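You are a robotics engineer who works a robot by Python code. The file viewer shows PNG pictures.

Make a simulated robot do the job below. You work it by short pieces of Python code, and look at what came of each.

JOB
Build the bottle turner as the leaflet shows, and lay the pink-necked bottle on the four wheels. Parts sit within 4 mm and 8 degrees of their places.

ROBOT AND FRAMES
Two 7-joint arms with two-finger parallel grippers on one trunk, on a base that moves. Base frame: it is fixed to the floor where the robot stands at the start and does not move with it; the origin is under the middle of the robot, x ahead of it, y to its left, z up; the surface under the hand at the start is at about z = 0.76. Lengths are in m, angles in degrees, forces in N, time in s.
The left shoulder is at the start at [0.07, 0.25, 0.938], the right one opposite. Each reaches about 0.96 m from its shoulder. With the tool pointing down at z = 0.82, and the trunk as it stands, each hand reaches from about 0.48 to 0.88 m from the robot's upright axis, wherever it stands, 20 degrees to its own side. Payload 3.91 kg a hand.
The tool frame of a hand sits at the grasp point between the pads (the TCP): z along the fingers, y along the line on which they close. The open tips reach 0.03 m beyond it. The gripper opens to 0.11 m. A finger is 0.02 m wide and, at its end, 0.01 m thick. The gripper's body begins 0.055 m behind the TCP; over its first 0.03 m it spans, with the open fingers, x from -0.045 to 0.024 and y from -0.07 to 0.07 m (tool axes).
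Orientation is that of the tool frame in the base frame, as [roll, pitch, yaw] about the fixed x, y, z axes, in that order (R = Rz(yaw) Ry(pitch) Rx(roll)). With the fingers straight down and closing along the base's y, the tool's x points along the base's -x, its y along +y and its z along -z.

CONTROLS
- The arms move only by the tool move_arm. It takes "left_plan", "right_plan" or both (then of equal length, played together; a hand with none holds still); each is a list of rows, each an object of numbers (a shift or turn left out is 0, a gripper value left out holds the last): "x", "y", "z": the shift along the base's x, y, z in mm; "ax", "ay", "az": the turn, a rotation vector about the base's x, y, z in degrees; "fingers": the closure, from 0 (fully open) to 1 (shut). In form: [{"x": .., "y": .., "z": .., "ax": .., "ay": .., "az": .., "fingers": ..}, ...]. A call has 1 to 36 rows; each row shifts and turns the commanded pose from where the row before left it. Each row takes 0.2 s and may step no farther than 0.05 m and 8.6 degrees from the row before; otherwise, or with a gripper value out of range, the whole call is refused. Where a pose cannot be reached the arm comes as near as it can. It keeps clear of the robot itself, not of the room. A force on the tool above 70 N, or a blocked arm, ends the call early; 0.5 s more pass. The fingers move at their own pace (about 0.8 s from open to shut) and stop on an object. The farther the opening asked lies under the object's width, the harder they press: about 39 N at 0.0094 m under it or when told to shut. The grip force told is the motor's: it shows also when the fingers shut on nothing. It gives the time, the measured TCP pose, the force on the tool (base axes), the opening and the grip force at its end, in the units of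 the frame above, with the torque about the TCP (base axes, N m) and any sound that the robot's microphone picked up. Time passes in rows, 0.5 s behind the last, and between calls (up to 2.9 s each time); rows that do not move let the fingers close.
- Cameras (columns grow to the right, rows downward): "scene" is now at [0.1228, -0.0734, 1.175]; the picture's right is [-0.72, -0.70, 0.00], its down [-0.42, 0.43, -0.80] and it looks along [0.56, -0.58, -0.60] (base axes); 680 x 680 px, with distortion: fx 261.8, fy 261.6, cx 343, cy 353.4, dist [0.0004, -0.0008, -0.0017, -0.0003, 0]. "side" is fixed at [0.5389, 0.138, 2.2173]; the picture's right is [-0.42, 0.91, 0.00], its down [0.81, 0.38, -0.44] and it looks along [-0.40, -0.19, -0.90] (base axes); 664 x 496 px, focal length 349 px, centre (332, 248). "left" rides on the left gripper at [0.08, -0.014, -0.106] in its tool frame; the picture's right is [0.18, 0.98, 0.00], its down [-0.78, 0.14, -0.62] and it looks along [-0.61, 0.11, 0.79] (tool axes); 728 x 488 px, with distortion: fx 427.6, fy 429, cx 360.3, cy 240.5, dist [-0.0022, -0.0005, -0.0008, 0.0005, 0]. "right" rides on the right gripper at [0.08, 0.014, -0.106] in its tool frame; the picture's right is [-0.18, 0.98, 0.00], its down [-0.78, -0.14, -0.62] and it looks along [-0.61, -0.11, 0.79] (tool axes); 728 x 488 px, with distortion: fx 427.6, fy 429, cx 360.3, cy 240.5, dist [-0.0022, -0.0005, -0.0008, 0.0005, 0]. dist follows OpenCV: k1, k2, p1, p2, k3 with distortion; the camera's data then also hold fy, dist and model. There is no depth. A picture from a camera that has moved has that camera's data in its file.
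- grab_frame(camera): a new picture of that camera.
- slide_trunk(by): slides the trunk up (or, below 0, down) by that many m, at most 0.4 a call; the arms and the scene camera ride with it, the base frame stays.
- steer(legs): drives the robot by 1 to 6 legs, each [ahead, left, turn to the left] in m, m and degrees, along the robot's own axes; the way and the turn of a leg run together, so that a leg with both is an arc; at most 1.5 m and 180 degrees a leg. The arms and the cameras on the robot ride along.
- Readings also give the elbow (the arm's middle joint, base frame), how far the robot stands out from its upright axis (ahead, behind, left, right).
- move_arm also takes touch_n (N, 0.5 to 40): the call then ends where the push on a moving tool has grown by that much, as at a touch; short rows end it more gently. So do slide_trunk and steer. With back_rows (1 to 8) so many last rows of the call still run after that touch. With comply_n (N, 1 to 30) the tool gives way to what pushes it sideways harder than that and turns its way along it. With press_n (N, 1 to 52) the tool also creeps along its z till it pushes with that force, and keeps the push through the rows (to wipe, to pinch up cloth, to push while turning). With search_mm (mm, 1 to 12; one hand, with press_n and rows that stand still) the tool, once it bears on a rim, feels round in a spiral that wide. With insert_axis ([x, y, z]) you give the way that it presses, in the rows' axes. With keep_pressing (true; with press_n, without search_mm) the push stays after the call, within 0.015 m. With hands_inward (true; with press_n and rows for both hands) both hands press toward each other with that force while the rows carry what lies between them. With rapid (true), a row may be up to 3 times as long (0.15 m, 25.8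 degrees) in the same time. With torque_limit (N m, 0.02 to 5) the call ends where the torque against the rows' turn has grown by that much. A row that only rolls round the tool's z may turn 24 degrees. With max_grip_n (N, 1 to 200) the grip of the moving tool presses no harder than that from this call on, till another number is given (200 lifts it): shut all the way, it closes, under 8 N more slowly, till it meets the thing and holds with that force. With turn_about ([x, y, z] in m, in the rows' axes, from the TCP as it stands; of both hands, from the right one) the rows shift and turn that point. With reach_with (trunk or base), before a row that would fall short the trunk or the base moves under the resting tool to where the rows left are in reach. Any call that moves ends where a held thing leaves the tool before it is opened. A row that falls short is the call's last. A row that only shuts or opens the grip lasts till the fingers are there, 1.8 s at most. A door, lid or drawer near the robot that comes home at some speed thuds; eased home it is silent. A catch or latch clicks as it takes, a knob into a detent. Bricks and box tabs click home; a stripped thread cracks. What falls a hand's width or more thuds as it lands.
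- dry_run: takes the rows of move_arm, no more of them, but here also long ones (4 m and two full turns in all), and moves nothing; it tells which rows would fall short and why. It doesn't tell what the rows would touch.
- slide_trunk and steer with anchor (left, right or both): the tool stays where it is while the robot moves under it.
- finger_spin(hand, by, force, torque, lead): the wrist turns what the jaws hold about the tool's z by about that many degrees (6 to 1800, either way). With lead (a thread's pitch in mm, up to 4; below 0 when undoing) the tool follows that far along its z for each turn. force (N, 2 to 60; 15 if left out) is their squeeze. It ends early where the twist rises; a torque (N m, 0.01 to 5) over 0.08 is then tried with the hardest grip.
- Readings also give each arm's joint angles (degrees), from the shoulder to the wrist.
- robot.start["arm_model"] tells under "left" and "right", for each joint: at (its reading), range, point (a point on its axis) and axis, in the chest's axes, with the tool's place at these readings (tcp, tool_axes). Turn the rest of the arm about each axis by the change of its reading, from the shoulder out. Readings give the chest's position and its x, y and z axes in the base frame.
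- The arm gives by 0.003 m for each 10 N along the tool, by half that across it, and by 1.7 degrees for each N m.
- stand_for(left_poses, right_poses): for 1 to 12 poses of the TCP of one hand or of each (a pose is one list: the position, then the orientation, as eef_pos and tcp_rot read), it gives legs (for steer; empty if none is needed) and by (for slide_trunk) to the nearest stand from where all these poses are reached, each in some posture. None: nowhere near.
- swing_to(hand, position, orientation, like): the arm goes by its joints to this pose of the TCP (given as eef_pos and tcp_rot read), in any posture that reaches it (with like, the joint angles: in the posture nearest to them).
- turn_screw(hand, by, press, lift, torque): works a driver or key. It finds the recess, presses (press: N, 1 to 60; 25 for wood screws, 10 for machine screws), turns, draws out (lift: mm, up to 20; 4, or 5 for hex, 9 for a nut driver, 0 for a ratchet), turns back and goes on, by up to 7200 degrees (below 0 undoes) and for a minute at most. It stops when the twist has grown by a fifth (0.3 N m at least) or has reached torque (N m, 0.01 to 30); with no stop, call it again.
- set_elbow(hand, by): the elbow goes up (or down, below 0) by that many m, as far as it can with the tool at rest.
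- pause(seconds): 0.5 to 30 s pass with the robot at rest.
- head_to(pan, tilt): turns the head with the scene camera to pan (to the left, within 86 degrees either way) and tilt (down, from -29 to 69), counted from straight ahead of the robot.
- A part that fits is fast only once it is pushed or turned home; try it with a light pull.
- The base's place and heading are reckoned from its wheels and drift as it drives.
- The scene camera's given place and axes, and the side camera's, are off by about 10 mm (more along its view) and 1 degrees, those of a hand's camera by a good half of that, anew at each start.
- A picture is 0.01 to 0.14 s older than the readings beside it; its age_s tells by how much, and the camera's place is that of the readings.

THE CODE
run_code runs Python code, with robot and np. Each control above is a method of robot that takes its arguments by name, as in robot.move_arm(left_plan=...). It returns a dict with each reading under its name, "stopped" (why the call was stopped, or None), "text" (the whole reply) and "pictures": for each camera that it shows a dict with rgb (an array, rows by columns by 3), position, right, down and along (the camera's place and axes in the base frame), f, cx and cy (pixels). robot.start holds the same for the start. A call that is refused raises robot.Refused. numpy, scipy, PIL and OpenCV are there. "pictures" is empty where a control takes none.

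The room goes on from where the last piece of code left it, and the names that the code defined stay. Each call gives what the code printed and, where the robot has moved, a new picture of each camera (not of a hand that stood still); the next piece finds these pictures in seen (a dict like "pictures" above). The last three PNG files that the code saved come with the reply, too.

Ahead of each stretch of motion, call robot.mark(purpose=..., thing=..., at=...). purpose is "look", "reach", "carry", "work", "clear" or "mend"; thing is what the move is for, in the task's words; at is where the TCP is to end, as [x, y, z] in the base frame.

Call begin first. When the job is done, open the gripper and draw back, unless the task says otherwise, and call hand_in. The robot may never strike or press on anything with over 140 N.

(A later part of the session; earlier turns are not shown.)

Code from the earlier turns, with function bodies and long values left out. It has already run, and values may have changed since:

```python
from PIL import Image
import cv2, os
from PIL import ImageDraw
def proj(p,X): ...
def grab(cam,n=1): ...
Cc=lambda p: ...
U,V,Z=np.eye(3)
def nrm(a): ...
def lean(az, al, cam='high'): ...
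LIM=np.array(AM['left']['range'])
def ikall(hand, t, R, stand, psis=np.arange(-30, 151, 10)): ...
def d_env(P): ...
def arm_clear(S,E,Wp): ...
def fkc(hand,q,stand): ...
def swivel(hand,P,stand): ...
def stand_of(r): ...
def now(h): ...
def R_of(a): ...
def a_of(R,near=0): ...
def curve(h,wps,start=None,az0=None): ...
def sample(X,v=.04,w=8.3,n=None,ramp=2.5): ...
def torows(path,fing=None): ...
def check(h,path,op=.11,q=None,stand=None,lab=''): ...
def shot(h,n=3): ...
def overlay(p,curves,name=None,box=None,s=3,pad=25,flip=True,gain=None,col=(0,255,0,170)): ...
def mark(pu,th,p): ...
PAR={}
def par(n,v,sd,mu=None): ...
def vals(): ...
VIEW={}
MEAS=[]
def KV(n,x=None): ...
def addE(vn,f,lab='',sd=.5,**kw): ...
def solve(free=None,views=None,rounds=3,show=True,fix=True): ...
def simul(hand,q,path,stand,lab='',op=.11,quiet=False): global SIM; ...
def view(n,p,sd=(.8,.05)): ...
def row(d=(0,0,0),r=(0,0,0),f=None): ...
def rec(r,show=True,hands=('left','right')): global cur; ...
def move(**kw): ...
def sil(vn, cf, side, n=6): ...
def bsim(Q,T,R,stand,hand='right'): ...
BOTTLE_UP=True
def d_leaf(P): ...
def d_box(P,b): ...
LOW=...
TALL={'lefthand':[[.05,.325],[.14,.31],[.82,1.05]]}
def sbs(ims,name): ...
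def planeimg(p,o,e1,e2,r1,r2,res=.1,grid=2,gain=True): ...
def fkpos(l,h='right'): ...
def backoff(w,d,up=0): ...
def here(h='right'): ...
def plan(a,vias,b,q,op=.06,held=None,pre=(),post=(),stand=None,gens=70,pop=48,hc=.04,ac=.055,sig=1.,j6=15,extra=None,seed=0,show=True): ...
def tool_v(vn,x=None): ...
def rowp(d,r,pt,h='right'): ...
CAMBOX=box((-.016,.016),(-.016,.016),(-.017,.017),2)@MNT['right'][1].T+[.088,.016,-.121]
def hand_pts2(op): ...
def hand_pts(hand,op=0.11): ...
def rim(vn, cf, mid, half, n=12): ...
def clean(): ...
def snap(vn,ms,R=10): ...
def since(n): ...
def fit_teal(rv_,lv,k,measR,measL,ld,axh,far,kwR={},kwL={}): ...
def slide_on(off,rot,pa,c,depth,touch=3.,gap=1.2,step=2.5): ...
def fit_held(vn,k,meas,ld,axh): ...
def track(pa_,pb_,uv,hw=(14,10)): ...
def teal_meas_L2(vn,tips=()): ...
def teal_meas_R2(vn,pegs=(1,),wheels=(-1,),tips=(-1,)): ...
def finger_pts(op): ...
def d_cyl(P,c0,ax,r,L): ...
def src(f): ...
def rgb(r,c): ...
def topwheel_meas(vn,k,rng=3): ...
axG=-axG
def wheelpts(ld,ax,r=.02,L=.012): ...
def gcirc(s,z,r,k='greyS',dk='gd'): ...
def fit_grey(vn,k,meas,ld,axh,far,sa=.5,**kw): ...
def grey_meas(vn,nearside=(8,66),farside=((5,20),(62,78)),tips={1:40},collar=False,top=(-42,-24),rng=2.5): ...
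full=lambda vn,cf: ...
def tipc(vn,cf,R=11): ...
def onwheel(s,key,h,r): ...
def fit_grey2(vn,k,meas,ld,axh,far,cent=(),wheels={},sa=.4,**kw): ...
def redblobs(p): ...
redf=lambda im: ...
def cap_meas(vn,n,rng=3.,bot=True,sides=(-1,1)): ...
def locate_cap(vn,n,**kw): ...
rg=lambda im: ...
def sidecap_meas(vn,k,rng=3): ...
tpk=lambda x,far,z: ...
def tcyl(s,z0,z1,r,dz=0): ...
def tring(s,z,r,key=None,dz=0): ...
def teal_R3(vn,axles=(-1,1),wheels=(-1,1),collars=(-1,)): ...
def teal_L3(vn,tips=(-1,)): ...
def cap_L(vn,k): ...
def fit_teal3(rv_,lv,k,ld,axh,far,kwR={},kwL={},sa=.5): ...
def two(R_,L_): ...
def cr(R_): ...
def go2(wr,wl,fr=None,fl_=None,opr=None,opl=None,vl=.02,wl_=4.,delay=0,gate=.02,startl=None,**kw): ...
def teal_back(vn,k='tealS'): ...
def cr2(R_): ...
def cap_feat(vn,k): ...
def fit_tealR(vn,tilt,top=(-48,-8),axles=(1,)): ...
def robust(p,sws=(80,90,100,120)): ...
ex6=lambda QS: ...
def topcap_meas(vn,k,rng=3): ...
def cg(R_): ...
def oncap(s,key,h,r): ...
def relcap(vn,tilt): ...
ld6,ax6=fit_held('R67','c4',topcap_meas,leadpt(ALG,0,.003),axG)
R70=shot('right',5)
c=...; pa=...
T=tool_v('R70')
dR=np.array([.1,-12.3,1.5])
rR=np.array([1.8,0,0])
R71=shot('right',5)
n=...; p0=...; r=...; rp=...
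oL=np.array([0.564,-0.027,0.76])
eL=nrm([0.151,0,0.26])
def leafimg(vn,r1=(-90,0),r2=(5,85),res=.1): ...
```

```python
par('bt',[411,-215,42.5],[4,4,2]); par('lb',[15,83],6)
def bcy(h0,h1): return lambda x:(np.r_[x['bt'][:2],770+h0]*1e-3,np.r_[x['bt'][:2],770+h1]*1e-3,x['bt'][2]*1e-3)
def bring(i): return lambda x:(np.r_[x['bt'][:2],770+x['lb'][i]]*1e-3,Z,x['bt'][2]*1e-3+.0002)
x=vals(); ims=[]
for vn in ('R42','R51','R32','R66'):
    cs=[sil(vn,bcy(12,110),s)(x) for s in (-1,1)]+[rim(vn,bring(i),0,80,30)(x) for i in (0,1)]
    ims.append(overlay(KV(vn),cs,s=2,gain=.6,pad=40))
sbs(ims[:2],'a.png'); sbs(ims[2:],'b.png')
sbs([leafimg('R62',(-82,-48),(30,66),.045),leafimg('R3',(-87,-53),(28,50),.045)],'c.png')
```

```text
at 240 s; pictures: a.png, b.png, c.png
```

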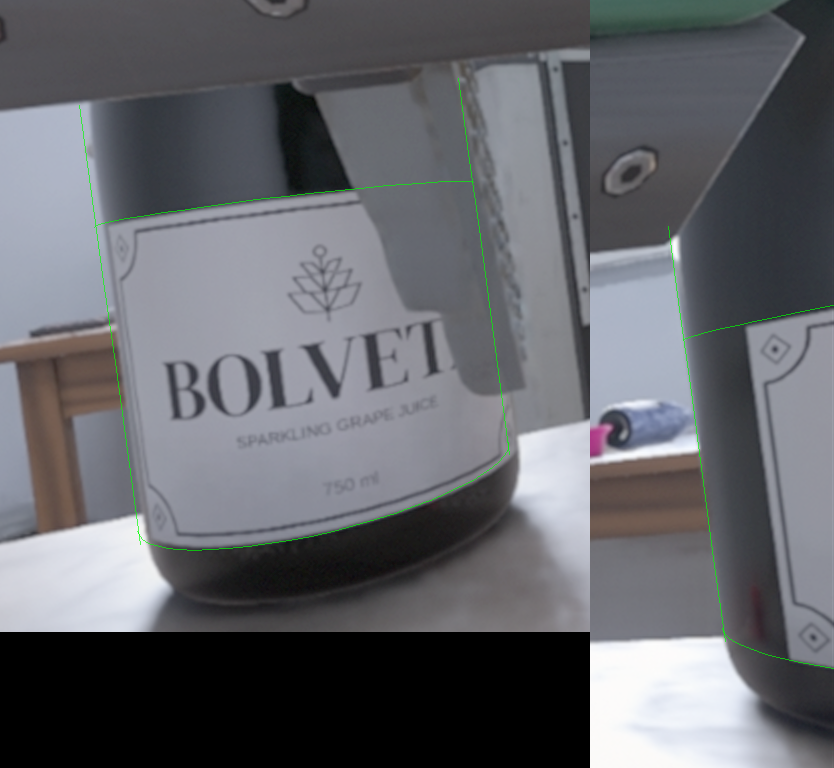

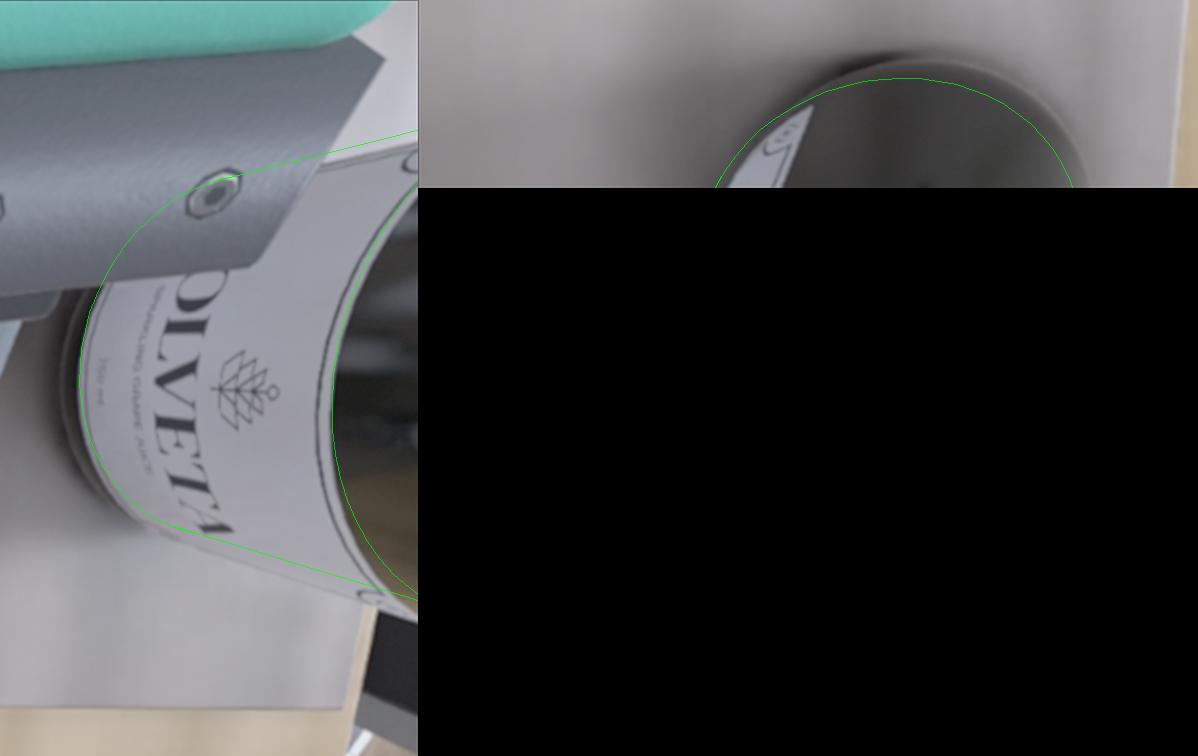

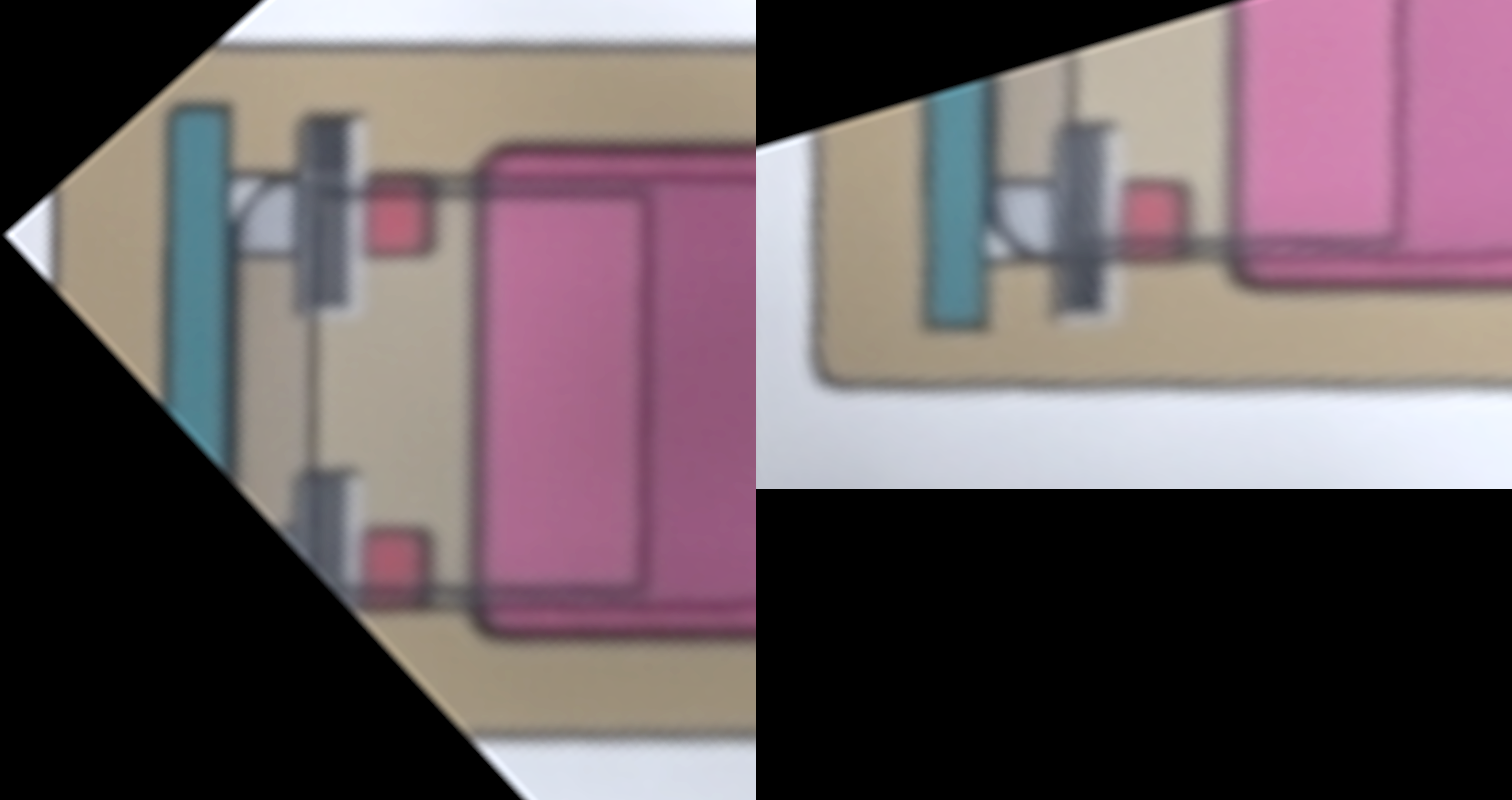

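```python
clean(); PAR['bt'][0][:]=[410,-212,42.5]
def barc(i,a0,a1,n=14):
    th=np.radians(np.linspace(a0,a1,n))[:,None]; return lambda x: np.r_[x['bt'][:2],770+x['lb'][i]]*1e-3+(x['bt'][2]+.2)*1e-3*(U*np.cos(th)+V*np.sin(th))
def side_of(vn,sg): x=vals(); return max((-1,1),key=lambda s: sg*sil(vn,bcy(12,110),s)(x)[0,1])
vs=[]
for vn,sils,arcs in [('R42',[(-1,18,105),(1,16,28)],[(0,-50,65),(1,-45,20)]),('R43',[(-1,18,75)],[(0,-50,50)]),('R51',[(-1,18,100)],[(0,-68,-52),(1,-68,-48)]),('R32',[(1,18,80)],[(0,-20,70),(1,-35,60)]),('R33',[(1,18,55)],[(0,-15,70)])]:
    v2=vn+'b'; VIEW[v2]=dict(VIEW[vn]); par('v_'+v2,PAR['v_'+vn][0],[1.]*3+[.15]*3); vs.append(v2); n=len(MEAS)
    for sg,h0,h1 in sils: addE(v2,sil(v2,bcy(h0,h1),side_of(v2,sg),10),'s',rng=4,sd=.8)
    for i,a0,a1 in arcs: addE(v2,barc(i,a0,a1),'l%d'%i,rng=4)
    PAR['v_'+v2][0][:3]-=snap(v2,since(n),6)
solve(free=['bt','lb']+['v_'+v for v in vs],views=vs,rounds=5,fix=False); x=vals()
def unwrap(vn,a0=-90,a1=90,h0=5,h1=95,s=4):
    A,Hh=np.meshgrid(np.radians(np.arange(a0,a1,1/s)),np.arange(h1,h0,-1/s)); X=np.stack([x['bt'][0]+x['bt'][2]*np.cos(A),x['bt'][1]+x['bt'][2]*np.sin(A),770+Hh],-1)*1e-3
    uv=proj(KV(vn),X).astype(np.float32); im=Image.fromarray(cv2.remap(VIEW[vn]['rgb'],uv[...,0],uv[...,1],cv2.INTER_CUBIC)); d=ImageDraw.Draw(im,'RGBA')
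    for t in range(a0,a1,10): d.line([((t-a0)*s,0),((t-a0)*s,im.height)],fill=(0,255,255,50)); d.text(((t-a0)*s,0),str(t),fill=(255,255,0,255))
    return im
sbs([unwrap('R42b'),unwrap('R32b')],'a.png'); clean()
# profile from the leaflet
leafimg('R62',(-82,-2),(30,66),.055).save('b.png')
```

```text
bt [ 409.57 -213.04   43.44] +- [1.22 0.52 0.27]
lb [15.58 83.21] +- [0.73 0.54]
v_R42b [-1.44 -1.48 -2.49 -0.01 -0.02 -0.1 ] +- 
v_R43b [-0.3  -0.58  0.03  0.03 -0.02 -0.04] +- 
v_R51b [-0.53  0.75 -2.67 -0.07 -0.02 -0.02] +- 
v_R32b [-0.84 -0.15 -0.16 -0.05 -0.01 -0.01] +- 
v_R33b [ 0.22  0.03  0.11 -0.01  0.01 -0.01] +- 
R42b:s[10] -0.2/1.0; R42b:s[8] 0.8/1.5; R42b:l0[14] -0.0/0.1; R42b:l1[13] -0.0/0.1; R43b:s[8] -0.1/0.3; R43b:l0[14] -0.0/0.1; R51b:s[10] 0.1/1.0; R51b:l0[8] -0.0/1.0; R51b:l1[9] -0.0/0.1; R32b:s[9] -0.2/0.2; R32b:l0[14] 0.0/1.0; R32b:l1[12] 0.0/0.1; R33b:s[2] 0.5/0.3; R33b:l0[12] -0.0/0.6
at 240 s; pictures: a.png, b.png
```

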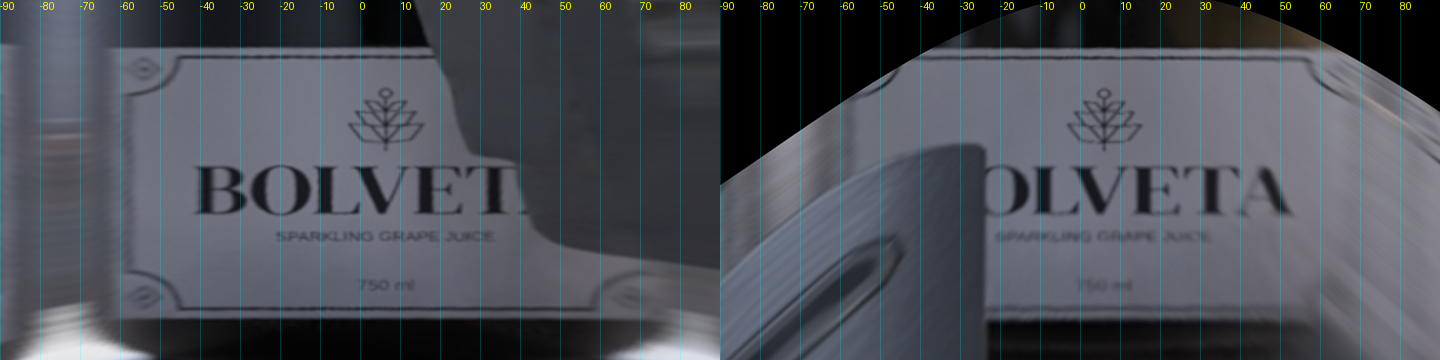

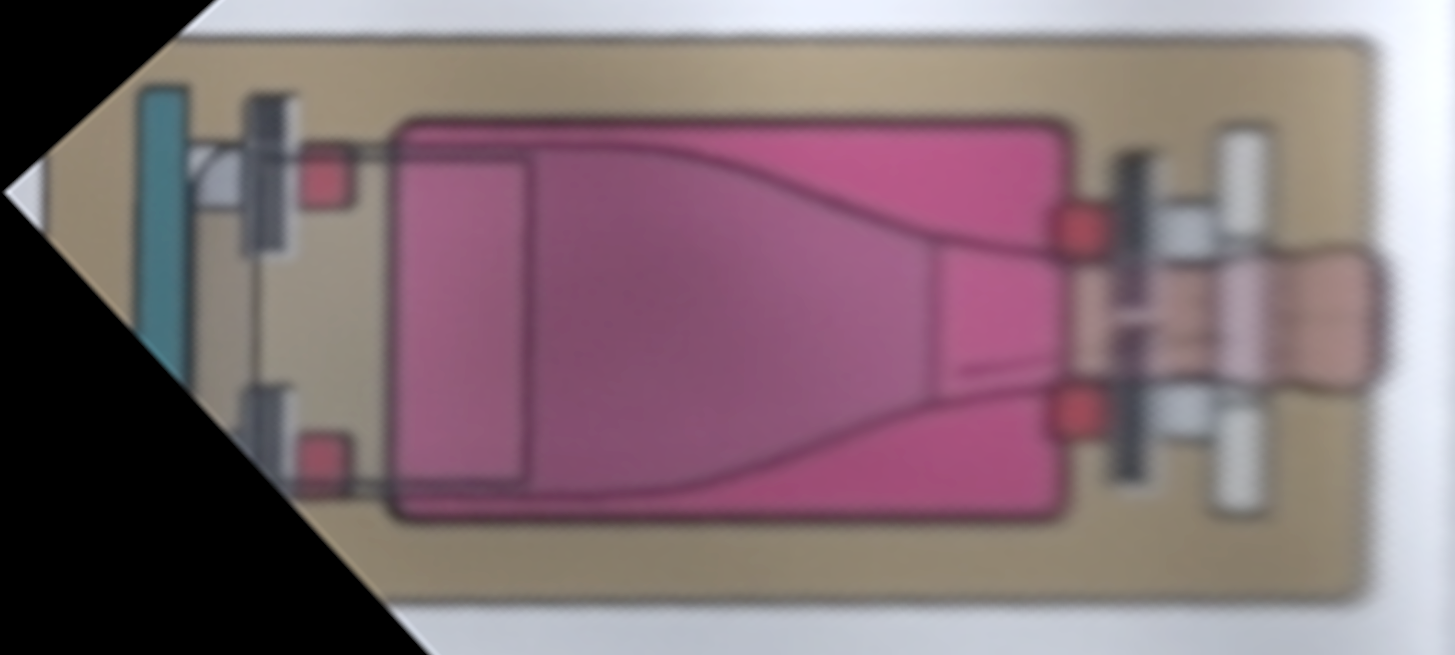

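```python
BOT=np.array([.4096,-.2130]); PH=np.array([0,4,12,108,125.6,150,168,184,212,232,259,284,294.5])*1e-3; PRr=np.array([34,41,43.4,43.4,40.5,32.2,25.4,20.4,16.1,14.8,16.5,17.5,15])*1e-3
hh=np.linspace(0,.2945,600); rr=np.interp(hh,PH,PRr); print('solid com',(hh*rr**2).sum()/(rr**2).sum(),'vol',np.pi*(rr**2).mean()*.2945*1000,'shell com',(hh*rr).sum()/(rr.sum()+.04**2/2/(hh[1])))
def d_bottle(P):
    if not BOTTLE_UP: return np.ones(len(P))
    h=P[:,2]-.770; r=np.hypot(P[:,0]-BOT[0],P[:,1]-BOT[1])-np.interp(h,PH,PRr)-.0005
    return np.where(h>.297,np.hypot(np.maximum(r,0),h-.297),r)
HG=.101; sd_=stand_of(cur); HELD=None
for al in (-62,-68,-74):
    R=R_of([-174,al,0]); G=np.r_[np.r_[BOT,.770+HG]-R[:,2]*.006,-174,al,0]; Ph=hand_pts('right',.11); Pw=Ph@R.T+G[:3]; fi=Ph[:,2]>-.05
    print(al,G.round(3),'body %.3f'%d_bottle(Pw[~fi]).min(),'fing %.3f'%d_bottle(Pw[fi]).min(),'zmin %.3f'%Pw[:,2].min())
    for ps_,qq,S_,E_,W2_ in ikall('right',G[:3],R,sd_,psis=[90,105,120]):
        if qq[5]>0: print('     ',ps_,qq.round(),'%.3f'%arm_clear(S_,E_,W2_),E_.round(2))
    R=R_of([-90,90+al,0]); t=np.array([.4683,.2335-HG,.868])-R[:,2]*.006
    print('   lay',[(ps_,qq.round().astype(int).tolist()) for ps_,qq,S_,E_,W2_ in ikall('right',t,R,sd_,psis=[90,110]) if qq[5]>0])
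```

```text
solid com 0.09475036348461041 vol 0.9992731489790165 shell com 0.10665543666329197
-62 [   0.415   -0.212    0.874 -174.     -62.       0.   ] body 0.007 fing 0.011 zmin 0.832
      90 [ 33.  48. -78.  74. -79.  99.  36.] 0.049 [ 0.41 -0.41  1.2 ]
      105 [  46.   48. -100.   74.  -68.   90.   34.] 0.061 [ 0.45 -0.4   1.24]
      120 [  58.   45. -121.   74.  -56.   82.   29.] 0.070 [ 0.48 -0.37  1.27]
   lay [(90, [49, 32, -98, 92, -132, 37, 5]), (110, [64, 27, -120, 92, -135, 26, 25])]
-68 [   0.415   -0.212    0.873 -174.     -68.       0.   ] body 0.013 fing 0.011 zmin 0.815
      90 [ 33.  45. -78.  69. -77. 104.  34.] 0.048 [ 0.41 -0.4   1.19]
      105 [ 45.  45. -99.  69. -65.  96.  31.] 0.060 [ 0.45 -0.39  1.23]
      120 [  56.   43. -119.   69.  -53.   88.   27.] 0.070 [ 0.48 -0.36  1.26]
   lay [(90, [51, 29, -98, 92, -130, 44, 6]), (110, [65, 25, -120, 92, -129, 33, 21])]
-74 [   0.415   -0.212    0.873 -174.     -74.       0.   ] body 0.016 fing 0.011 zmin 0.798
      90 [ 33.  42. -79.  63. -74. 109.  32.] 0.046 [ 0.41 -0.38  1.18]
      105 [ 44.  43. -99.  63. -63. 102.  29.] 0.057 [ 0.44 -0.37  1.21]
      120 [  53.   40. -118.   63.  -51.   95.   25.] 0.067 [ 0.48 -0.35  1.24]
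   lay [(90, [52, 27, -99, 91, -129, 51, 6]), (110, [66, 23, -119, 91, -124, 39, 18])]
at 240 s; pictures: none, as the robot has not moved
```

```python
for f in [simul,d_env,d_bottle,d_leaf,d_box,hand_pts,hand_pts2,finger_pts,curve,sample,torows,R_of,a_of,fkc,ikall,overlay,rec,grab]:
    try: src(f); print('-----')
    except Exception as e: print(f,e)
print(TALL); print(LOW); print(HELD, BOTTLE_UP); print(here('right'),here('left')); print(PH,PRr)
print(cur['text'] if 'text' in cur else cur)
```

```text
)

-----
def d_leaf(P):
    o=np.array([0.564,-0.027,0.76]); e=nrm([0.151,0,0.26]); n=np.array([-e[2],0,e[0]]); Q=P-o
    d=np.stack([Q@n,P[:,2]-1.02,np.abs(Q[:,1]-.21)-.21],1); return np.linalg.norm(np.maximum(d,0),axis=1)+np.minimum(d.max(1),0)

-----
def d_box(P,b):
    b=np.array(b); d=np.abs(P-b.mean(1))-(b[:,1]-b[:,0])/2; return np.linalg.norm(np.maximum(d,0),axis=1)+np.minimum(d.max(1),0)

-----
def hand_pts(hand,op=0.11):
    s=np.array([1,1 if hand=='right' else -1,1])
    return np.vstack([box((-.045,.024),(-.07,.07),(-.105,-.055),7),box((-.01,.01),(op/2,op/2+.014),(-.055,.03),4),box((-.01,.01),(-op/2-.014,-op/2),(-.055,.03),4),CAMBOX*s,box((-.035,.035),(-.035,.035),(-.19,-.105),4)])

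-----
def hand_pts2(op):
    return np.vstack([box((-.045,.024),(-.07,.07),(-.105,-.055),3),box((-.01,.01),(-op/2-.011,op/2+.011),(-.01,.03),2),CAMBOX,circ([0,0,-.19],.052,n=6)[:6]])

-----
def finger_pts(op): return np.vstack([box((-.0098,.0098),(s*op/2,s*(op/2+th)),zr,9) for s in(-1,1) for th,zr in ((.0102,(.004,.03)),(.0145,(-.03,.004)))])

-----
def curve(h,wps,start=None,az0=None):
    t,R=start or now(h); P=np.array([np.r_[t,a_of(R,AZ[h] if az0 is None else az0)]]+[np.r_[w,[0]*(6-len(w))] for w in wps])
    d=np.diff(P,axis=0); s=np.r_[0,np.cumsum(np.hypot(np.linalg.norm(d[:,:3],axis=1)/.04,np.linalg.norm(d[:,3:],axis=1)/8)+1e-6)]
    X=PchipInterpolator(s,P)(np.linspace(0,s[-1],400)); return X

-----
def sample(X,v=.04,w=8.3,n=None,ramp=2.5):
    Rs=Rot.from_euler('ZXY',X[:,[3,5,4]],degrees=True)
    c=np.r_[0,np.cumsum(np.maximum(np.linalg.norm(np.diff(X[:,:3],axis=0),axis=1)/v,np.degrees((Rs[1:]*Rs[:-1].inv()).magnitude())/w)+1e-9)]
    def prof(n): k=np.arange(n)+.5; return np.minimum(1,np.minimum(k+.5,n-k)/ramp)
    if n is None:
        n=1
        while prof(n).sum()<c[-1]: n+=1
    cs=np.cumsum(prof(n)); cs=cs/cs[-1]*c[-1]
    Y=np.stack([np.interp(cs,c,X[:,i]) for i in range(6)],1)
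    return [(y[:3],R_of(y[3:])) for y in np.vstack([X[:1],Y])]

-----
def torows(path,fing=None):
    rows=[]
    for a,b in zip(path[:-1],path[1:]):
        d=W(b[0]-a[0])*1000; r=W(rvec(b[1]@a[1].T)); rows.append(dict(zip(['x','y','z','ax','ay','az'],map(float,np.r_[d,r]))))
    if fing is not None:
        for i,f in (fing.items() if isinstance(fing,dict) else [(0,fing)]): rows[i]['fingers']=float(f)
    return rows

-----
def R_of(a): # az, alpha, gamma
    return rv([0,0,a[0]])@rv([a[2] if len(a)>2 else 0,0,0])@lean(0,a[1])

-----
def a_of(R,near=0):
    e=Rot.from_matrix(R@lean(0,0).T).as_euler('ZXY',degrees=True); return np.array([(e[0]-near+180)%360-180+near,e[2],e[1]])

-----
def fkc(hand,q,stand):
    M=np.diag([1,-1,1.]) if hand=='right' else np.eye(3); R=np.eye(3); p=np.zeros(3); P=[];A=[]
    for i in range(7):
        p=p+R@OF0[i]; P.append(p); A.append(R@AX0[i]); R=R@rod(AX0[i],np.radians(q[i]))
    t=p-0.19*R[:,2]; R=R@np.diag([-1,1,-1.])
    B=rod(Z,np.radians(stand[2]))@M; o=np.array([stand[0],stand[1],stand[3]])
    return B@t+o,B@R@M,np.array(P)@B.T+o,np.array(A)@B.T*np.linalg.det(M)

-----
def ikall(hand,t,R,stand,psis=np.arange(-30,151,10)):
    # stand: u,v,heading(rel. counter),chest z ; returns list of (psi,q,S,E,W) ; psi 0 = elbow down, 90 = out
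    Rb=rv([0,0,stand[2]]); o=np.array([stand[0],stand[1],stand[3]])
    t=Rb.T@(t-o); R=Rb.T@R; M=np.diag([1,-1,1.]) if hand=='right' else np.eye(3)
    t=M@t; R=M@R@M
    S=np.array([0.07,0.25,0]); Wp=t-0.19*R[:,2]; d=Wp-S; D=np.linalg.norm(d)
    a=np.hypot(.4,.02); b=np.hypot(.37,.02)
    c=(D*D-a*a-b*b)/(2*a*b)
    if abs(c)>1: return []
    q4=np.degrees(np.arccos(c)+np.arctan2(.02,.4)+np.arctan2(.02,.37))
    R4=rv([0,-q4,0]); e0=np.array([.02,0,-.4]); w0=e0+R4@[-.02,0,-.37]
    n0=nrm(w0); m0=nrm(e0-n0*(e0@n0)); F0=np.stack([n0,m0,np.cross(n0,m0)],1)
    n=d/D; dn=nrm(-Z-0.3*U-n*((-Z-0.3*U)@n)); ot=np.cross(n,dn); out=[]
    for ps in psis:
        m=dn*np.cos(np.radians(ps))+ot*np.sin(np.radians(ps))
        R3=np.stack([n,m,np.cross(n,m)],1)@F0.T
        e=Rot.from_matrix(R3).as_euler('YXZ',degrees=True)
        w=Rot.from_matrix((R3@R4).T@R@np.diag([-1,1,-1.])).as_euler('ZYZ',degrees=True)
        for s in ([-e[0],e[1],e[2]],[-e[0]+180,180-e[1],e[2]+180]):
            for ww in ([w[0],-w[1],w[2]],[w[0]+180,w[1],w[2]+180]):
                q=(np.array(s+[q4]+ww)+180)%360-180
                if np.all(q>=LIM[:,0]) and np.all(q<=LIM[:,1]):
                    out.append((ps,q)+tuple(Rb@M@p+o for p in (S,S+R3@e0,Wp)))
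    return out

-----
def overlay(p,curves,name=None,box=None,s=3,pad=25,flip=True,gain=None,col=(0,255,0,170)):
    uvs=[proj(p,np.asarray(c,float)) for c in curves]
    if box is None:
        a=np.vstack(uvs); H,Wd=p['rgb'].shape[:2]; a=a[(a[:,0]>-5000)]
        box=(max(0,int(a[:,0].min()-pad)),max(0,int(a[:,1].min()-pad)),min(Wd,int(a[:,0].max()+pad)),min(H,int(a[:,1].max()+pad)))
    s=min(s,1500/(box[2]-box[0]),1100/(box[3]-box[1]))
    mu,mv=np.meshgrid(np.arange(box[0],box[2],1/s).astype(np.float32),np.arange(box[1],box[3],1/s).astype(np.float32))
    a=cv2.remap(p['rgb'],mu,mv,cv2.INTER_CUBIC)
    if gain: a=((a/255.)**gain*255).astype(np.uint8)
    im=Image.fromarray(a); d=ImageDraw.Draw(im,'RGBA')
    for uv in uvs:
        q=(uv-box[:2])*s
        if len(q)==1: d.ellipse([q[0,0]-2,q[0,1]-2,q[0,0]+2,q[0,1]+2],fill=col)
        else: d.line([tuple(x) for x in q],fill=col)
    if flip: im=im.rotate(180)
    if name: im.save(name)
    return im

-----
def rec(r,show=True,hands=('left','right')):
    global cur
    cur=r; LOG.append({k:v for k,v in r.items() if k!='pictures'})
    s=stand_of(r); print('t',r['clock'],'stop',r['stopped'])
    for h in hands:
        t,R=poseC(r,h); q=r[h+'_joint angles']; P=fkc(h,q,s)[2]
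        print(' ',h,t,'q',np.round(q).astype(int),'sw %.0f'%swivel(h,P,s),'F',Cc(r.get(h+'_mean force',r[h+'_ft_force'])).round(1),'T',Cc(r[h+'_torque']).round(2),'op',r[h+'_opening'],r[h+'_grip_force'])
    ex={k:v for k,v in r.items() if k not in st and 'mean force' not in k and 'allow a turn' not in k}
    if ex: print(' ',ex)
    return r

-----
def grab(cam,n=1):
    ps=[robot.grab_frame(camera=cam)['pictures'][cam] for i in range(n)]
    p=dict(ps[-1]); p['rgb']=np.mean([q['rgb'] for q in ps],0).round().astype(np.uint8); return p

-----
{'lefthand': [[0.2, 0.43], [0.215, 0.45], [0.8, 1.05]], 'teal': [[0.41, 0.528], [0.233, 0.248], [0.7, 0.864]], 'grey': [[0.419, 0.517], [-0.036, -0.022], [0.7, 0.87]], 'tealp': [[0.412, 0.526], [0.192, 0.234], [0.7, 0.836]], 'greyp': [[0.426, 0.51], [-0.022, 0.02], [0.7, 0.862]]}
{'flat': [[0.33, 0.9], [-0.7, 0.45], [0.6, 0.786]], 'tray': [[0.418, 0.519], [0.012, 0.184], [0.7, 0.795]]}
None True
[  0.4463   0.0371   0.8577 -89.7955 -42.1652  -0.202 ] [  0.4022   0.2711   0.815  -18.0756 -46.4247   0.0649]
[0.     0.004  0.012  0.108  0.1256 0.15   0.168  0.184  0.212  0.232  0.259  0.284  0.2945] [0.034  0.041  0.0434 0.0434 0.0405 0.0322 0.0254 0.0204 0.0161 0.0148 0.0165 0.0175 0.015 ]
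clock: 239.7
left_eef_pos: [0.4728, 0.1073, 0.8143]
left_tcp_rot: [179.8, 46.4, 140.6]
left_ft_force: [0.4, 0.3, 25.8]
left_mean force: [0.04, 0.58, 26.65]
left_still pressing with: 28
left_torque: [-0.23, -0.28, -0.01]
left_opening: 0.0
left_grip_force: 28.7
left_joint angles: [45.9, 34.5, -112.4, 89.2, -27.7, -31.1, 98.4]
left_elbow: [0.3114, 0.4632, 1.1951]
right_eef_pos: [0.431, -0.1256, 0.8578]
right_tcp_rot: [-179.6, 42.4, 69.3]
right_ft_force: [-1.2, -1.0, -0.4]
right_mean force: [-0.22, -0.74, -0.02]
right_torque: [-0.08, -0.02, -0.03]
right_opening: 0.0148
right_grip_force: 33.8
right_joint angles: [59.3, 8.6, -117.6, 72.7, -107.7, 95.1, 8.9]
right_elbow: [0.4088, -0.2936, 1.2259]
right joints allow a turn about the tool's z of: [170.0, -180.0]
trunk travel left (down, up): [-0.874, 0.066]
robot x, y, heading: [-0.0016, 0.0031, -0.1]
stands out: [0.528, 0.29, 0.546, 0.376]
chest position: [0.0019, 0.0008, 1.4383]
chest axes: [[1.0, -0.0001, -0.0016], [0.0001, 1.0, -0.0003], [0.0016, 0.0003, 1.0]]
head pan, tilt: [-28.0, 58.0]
at 240 s; pictures: none, as the robot has not moved
```

```python
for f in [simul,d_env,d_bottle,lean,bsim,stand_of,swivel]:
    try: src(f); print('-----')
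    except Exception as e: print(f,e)
print(CAMBOX.min(0),CAMBOX.max(0)); print(stand_of(cur)); print(LIM)
ps=grab('scene',3); pd=grab('side',3)
Image.fromarray(ps['rgb']).resize((1360,1360),Image.BICUBIC).save('/tmp/a.png')
Image.fromarray(pd['rgb']).resize((1328,992),Image.BICUBIC).save('/tmp/b.png')
```

```text
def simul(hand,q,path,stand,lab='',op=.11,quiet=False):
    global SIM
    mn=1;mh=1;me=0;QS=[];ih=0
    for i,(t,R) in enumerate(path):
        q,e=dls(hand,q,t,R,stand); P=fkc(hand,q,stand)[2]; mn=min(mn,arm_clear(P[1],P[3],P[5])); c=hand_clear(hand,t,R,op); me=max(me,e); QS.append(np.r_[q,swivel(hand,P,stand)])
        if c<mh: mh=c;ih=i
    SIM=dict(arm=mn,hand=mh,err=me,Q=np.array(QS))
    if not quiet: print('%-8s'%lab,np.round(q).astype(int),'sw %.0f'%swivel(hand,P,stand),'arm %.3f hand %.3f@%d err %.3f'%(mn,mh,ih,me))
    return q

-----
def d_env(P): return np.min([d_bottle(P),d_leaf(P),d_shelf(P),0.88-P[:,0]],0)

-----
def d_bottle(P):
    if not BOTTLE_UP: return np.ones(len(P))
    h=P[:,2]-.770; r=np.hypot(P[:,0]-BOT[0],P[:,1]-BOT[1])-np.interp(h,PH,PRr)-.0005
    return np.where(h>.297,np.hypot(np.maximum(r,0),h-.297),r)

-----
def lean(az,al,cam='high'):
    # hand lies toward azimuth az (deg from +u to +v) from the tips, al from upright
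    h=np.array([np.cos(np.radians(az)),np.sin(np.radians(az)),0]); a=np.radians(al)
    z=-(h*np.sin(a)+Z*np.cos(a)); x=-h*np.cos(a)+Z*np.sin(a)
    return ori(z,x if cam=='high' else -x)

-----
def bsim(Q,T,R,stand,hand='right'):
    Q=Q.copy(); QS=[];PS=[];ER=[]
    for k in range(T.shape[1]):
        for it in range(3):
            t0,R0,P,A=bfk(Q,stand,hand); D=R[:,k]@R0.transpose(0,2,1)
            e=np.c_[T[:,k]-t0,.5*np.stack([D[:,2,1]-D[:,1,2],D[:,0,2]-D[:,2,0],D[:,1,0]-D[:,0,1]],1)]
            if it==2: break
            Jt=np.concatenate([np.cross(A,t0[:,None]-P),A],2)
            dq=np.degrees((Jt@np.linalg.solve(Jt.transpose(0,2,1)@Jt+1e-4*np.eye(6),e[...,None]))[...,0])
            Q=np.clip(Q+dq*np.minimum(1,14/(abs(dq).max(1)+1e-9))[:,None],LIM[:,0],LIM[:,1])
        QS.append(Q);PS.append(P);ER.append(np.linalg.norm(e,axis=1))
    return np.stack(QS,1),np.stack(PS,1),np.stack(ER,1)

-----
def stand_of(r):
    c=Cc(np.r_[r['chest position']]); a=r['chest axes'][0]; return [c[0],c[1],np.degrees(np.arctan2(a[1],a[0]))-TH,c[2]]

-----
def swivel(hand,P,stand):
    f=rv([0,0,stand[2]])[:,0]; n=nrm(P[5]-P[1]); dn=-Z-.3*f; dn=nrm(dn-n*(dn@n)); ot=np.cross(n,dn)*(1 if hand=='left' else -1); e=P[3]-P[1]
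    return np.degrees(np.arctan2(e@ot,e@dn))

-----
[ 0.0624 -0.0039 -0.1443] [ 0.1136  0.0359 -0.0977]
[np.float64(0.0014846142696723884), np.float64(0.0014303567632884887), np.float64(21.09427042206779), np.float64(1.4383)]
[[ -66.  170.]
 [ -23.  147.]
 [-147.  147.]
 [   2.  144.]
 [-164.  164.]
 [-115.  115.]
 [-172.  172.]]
at 240 s; pictures: a.png, b.png
```

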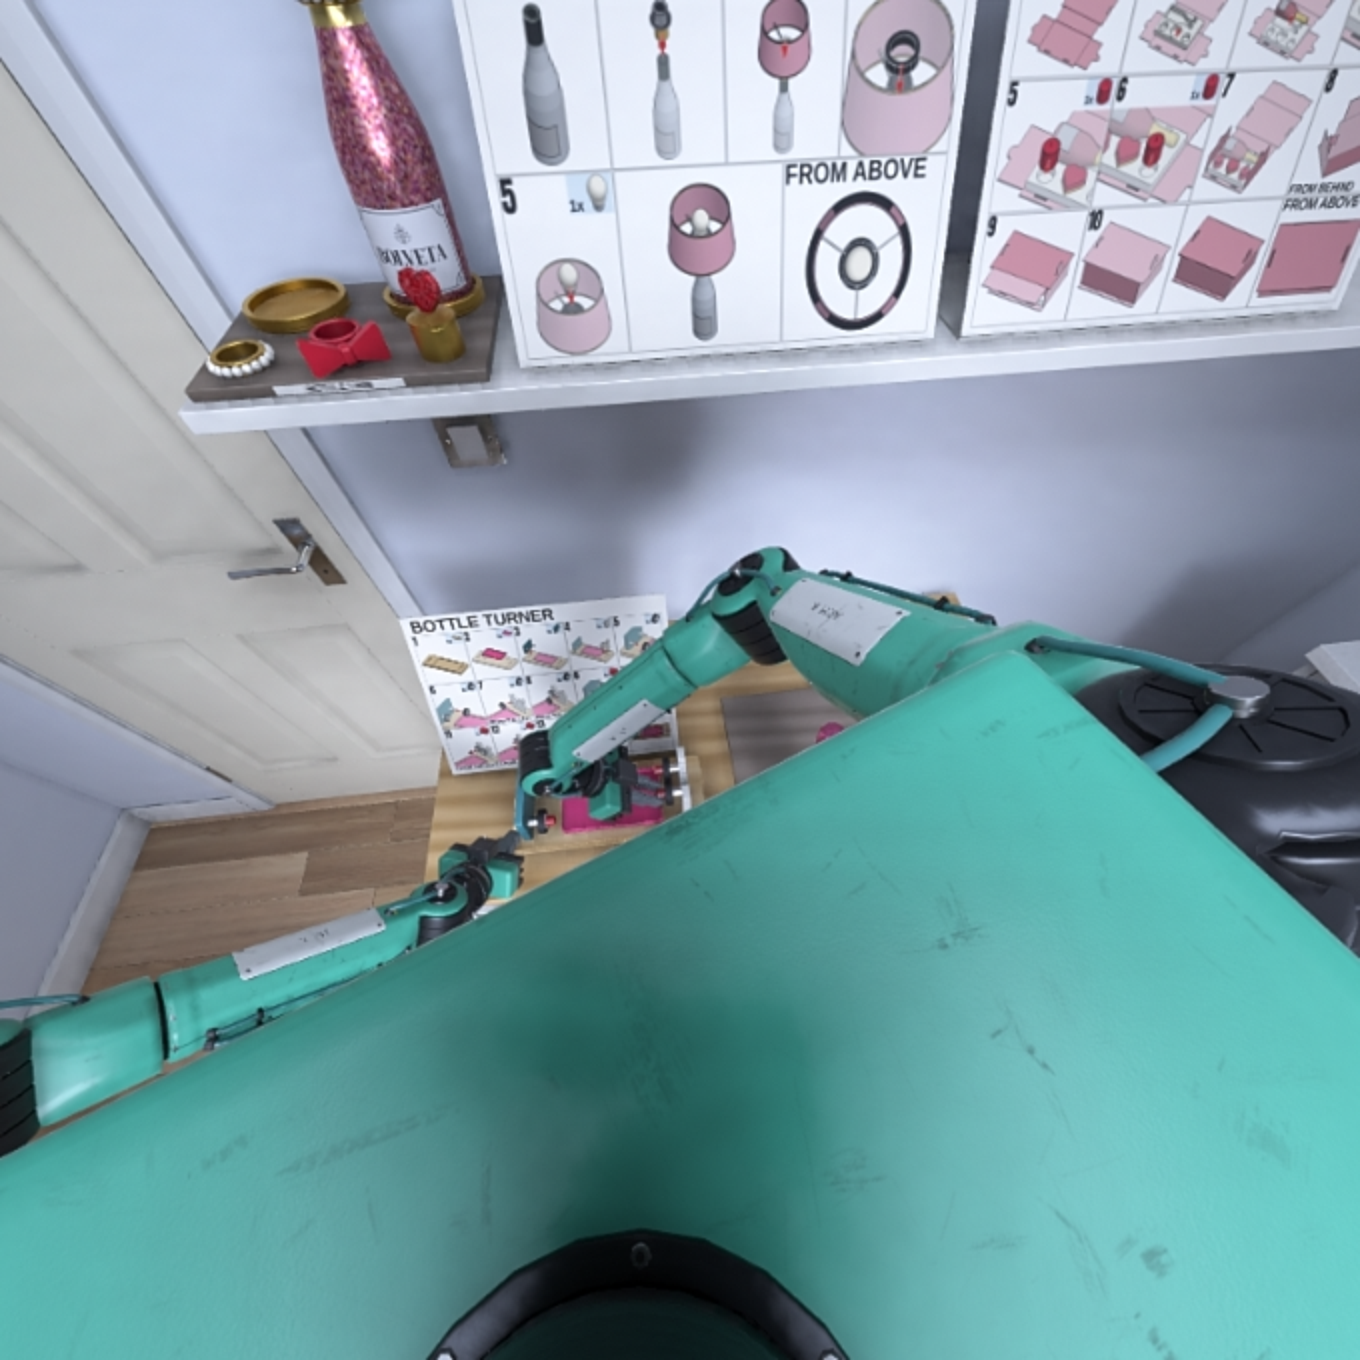

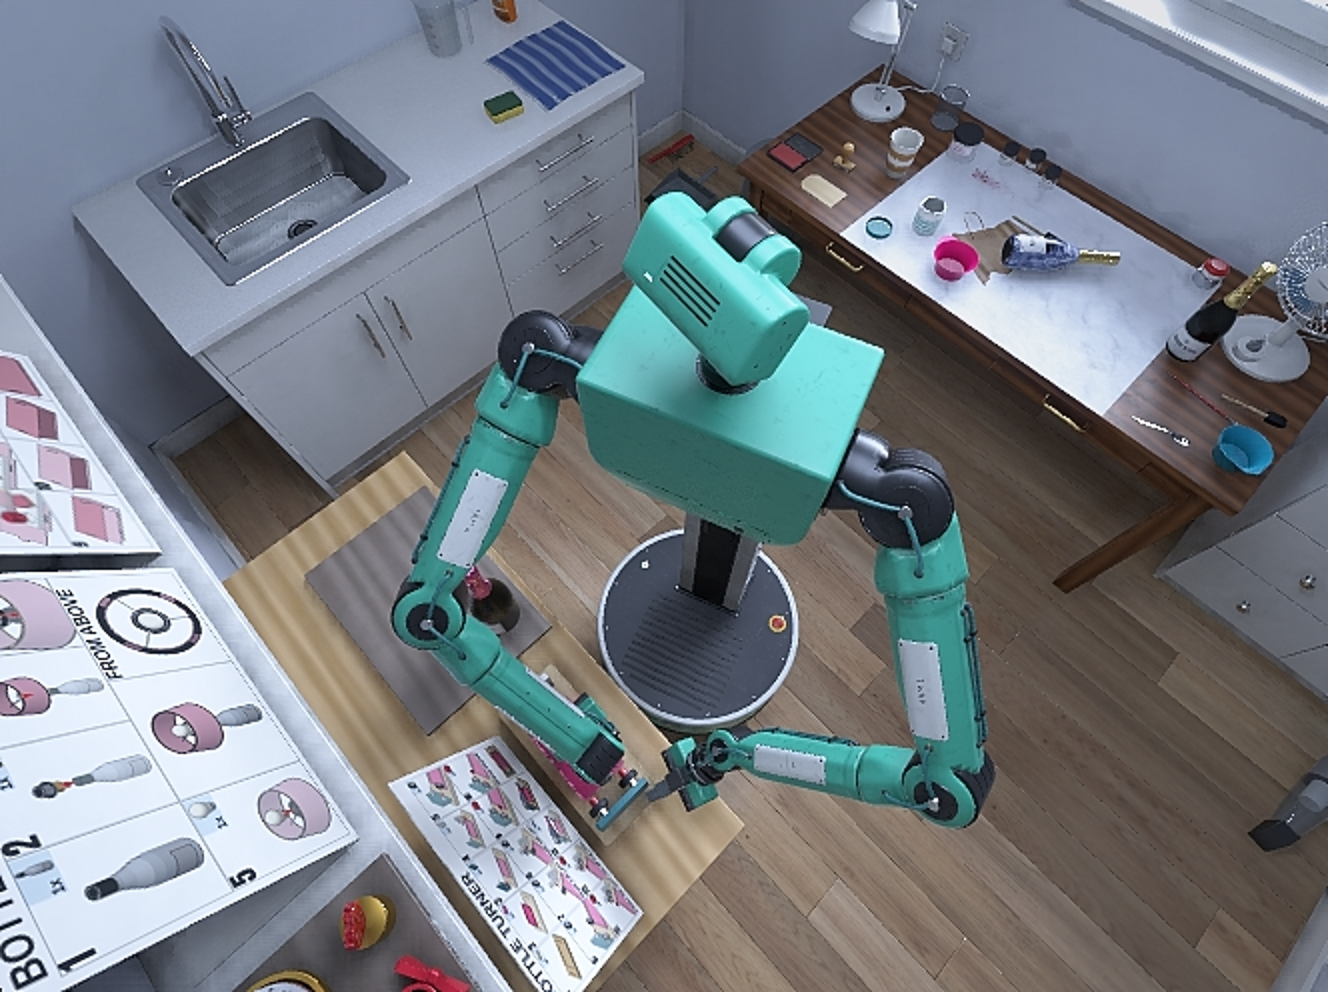

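```python
G=np.array([0.415,-0.212,0.873,-174,-68,0])
a=here('right'); q=np.array(cur['right_joint angles'])
for d in (.08,.09,.1,.11):
    Hh=backoff(G,d); o=ikall('right',Hh[:3],R_of(Hh[3:]),stand_of(cur),psis=[95,105,115])
    P=Hh[:3]+finger_pts(.11)@R_of(Hh[3:]).T
    print(d,Hh.round(3),'fing-bottle %.3f'%d_bottle(P).min(),[(x[0],x[1].round().astype(int),round(arm_clear(*x[2:]),3)) for x in o])
HV=backoff(G,.085)
pre=[a+np.r_[0,.016,.012,0,0,0]]
res=[]
for seed in range(3):
    w,qe=plan(a,[[.45,.05,.93,-92,-40,0],[.48,-.08,.95,-125,-35,0],[.51,-.17,.93,-160,-52,0]],HV,q,op=.11,pre=pre,hc=.03,gens=90,seed=seed)
    res.append(w)
```

```text
0.08 [   0.489   -0.204    0.903 -174.     -68.       0.   ] fing-bottle 0.033 [(95, array([  45,   42,  -87,   60,  110, -108, -150]), np.float64(0.088)), (95, array([ 45,  42, -87,  60, -70, 108,  30]), np.float64(0.088)), (105, array([  51,   42, -101,   60,  118, -103, -153]), np.float64(0.099)), (105, array([  51,   42, -101,   60,  -62,  103,   27]), np.float64(0.099)), (115, array([  57,   41, -113,   60,  126,  -99, -155]), np.float64(0.102)), (115, array([  57,   41, -113,   60,  -54,   99,   25]), np.float64(0.102))]
0.09 [   0.498   -0.203    0.907 -174.     -68.       0.   ] fing-bottle 0.041 [(95, array([  46,   42,  -88,   58,  110, -109, -151]), np.float64(0.092)), (95, array([ 46,  42, -88,  58, -70, 109,  29]), np.float64(0.092)), (105, array([  52,   41, -101,   58,  118, -104, -153]), np.float64(0.101)), (105, array([  52,   41, -101,   58,  -62,  104,   27]), np.float64(0.101)), (115, array([  58,   40, -113,   58,  126, -100, -156]), np.float64(0.101)), (115, array([  58,   40, -113,   58,  -54,  100,   24]), np.float64(0.101))]
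0.1 [   0.507   -0.202    0.91  -174.     -68.       0.   ] fing-bottle 0.049 [(95, array([  47,   41,  -88,   57,  110, -110, -152]), np.float64(0.096)), (95, array([ 47,  41, -88,  57, -70, 110,  28]), np.float64(0.096)), (105, array([  53,   41, -101,   57,  118, -105, -154]), np.float64(0.099)), (105, array([  53,   41, -101,   57,  -62,  105,   26]), np.float64(0.099)), (115, array([  58,   39, -113,   57,  126, -101, -156]), np.float64(0.099)), (115, array([  58,   39, -113,   57,  -54,  101,   24]), np.float64(0.099))]
0.11 [   0.516   -0.201    0.914 -174.     -68.       0.   ] fing-bottle 0.058 [(95, array([  47,   40,  -88,   55,  110, -111, -152]), np.float64(0.098)), (95, array([ 47,  40, -88,  55, -70, 111,  28]), np.float64(0.098)), (105, array([  53,   40, -101,   55,  118, -106, -154]), np.float64(0.098)), (105, array([  53,   40, -101,   55,  -62,  106,   26]), np.float64(0.098)), (115, array([  59,   39, -113,   55,  126, -102, -157]), np.float64(0.098)), (115, array([  59,   39, -113,   55,  -54,  102,   23]), np.float64(0.098))]
len 15.7 bend 0.3 bottle 0.036 leaf 0.034 {'lefthand': 0.017, 'teal': 0.001} arm [0.056 0.056 0.056] err 0.000 dq 2 j3min -118
   end [  52.   42. -102.   59.  -62.  103.   27.] sw 106
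   end [  55.   41. -109.   59.  -57.  101.   26.] sw 111
   end [ 49.  42. -94.  59. -66. 106.  28.] sw 100
cost 44.2
[[   0.446    0.053    0.87   -89.796  -42.165   -0.202]
 [   0.481    0.011    0.904  -98.78   -41.113   -1.612]
 [   0.475   -0.061    0.927 -116.966  -44.587   -3.757]
 [   0.49    -0.183    0.911 -149.51   -53.414   -0.811]
 [   0.493   -0.204    0.905 -174.     -68.       0.   ]]
len 15.7 bend 0.3 bottle 0.035 leaf 0.037 {'lefthand': 0.017, 'teal': 0.001} arm [0.055 0.055 0.055] err 0.000 dq 2 j3min -118
   end [  52.   42. -101.   59.  -62.  104.   27.] sw 106
   end [  55.   41. -108.   59.  -57.  101.   26.] sw 111
   end [ 48.  42. -94.  59. -66. 106.  28.] sw 100
cost 44.3
[[   0.446    0.053    0.87   -89.796  -42.165   -0.202]
 [   0.479    0.014    0.903  -98.43   -40.823   -0.198]
 [   0.469   -0.071    0.931 -123.054  -46.221   -1.836]
 [   0.49    -0.194    0.911 -157.622  -57.69    -0.474]
 [   0.493   -0.204    0.905 -174.     -68.       0.   ]]
len 15.6 bend 0.3 bottle 0.032 leaf 0.034 {'lefthand': 0.017, 'teal': 0.001} arm [0.056 0.056 0.056] err 0.000 dq 3 j3min -118
   end [  52.   42. -102.   59.  -62.  103.   27.] sw 106
   end [  55.   41. -109.   59.  -57.  101.   26.] sw 111
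   end [ 49.  42. -94.  59. -66. 106.  28.] sw 100
cost 44.2
[[   0.446    0.053    0.87   -89.796  -42.165   -0.202]
 [   0.48     0.012    0.903  -99.673  -40.775   -2.165]
 [   0.479   -0.077    0.931 -121.626  -46.343   -2.911]
 [   0.49    -0.179    0.913 -143.418  -52.123   -1.893]
 [   0.493   -0.204    0.905 -174.     -68.       0.   ]]
at 240 s; pictures: none, as the robot has not moved
```

```python
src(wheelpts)
wr=[pre[0],np.array([.468,.030,.905,-95,-41,0]),np.array([.472,-.070,.932,-121,-45.5,-1]),np.array([.490,-.187,.912,-153,-55.5,0]),HV]
wl=[np.r_[here('left')[:3]+[0,0,.03],here('left')[3:]],np.array([.35,.265,.89,-18,-45,0]),np.array([.31,.20,.97,-18,-45,0])]
pr=sample(curve('right',wr)); check('right',pr,.11); QR=SIM['Q'].copy()
pl=sample(curve('left',wl),v=.03,w=4); check('left',pl,.11); QL=SIM['Q'].copy()
from scipy.spatial import cKDTree
def segd(a,b,c,d):
    s=np.linspace(0,1,25)[:,None]; return cKDTree(a+(b-a)*s).query(c+(d-c)*s)[0].min()
for i,(t,R) in enumerate(pr):
    out=[]
    for op in (.03,.11):
        P=t+np.vstack([finger_pts(op),hand_pts('right',op)])@R.T
        out+= [min(d_box(P,TALL[k]).min() for k in ('grey','greyp'))]
    P=t+hand_pts('right',.11)@R.T
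    j=min(max(i-1,0),len(pl)-1); tl,Rl=pl[j]; PL=tl+hand_pts('left',.11)@Rl.T
    Pr=fkc('right',QR[max(i-1,0)][:7],stand_of(cur))[2]; Pl=fkc('left',QL[max(j-1,0)][:7],stand_of(cur))[2]
    print(i,t.round(3),'grey %.3f %.3f'%tuple(out),'leaf %.3f bot %.3f'%(d_leaf(P).min(),d_bottle(P).min()),'hands %.3f'%cKDTree(P).query(PL)[0].min(),'fore %.3f'%segd(Pr[3],Pr[5],Pl[3],Pl[5]),'| L',tl.round(3),'teal %.3f'%d_box(PL,TALL['teal']).min())
```

```text
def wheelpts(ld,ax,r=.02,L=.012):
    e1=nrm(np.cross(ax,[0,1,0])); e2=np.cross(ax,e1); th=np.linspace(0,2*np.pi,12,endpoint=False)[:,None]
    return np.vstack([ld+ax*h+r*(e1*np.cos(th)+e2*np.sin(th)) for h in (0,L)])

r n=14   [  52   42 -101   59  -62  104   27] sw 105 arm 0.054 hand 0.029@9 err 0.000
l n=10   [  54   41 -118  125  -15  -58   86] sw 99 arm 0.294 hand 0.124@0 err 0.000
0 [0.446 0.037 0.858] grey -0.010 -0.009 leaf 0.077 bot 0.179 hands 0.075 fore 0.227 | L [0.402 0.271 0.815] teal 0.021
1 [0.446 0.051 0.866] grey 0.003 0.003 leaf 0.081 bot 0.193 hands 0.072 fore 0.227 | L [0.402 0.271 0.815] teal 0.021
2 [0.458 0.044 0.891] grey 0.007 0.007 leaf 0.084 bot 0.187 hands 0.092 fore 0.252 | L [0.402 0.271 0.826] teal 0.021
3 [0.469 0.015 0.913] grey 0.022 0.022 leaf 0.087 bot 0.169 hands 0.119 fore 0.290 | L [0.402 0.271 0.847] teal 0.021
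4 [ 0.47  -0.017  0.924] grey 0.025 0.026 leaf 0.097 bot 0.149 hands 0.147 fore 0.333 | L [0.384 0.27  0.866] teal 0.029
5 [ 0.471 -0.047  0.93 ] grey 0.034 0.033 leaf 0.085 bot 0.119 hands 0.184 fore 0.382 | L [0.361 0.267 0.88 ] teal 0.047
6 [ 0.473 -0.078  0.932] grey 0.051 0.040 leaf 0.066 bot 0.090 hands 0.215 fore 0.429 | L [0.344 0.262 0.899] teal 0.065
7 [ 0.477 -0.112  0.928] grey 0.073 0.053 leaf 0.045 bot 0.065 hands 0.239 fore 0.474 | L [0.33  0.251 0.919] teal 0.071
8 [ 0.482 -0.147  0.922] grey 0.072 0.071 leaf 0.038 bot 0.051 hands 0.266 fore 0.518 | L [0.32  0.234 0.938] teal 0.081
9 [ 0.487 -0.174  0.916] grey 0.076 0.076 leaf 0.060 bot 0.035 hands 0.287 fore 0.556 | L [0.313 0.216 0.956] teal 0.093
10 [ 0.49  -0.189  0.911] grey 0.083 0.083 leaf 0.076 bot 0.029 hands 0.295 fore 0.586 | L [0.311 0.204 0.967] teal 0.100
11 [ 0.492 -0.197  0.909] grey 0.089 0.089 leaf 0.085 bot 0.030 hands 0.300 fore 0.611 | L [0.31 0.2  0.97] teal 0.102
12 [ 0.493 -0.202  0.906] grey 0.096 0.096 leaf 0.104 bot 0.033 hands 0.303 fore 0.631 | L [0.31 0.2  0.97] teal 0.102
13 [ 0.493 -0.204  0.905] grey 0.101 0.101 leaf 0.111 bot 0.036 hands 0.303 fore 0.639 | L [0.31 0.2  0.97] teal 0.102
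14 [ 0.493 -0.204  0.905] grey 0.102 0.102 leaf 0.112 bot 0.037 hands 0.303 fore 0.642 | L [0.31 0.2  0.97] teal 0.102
at 240 s; pictures: none, as the robot has not moved
```

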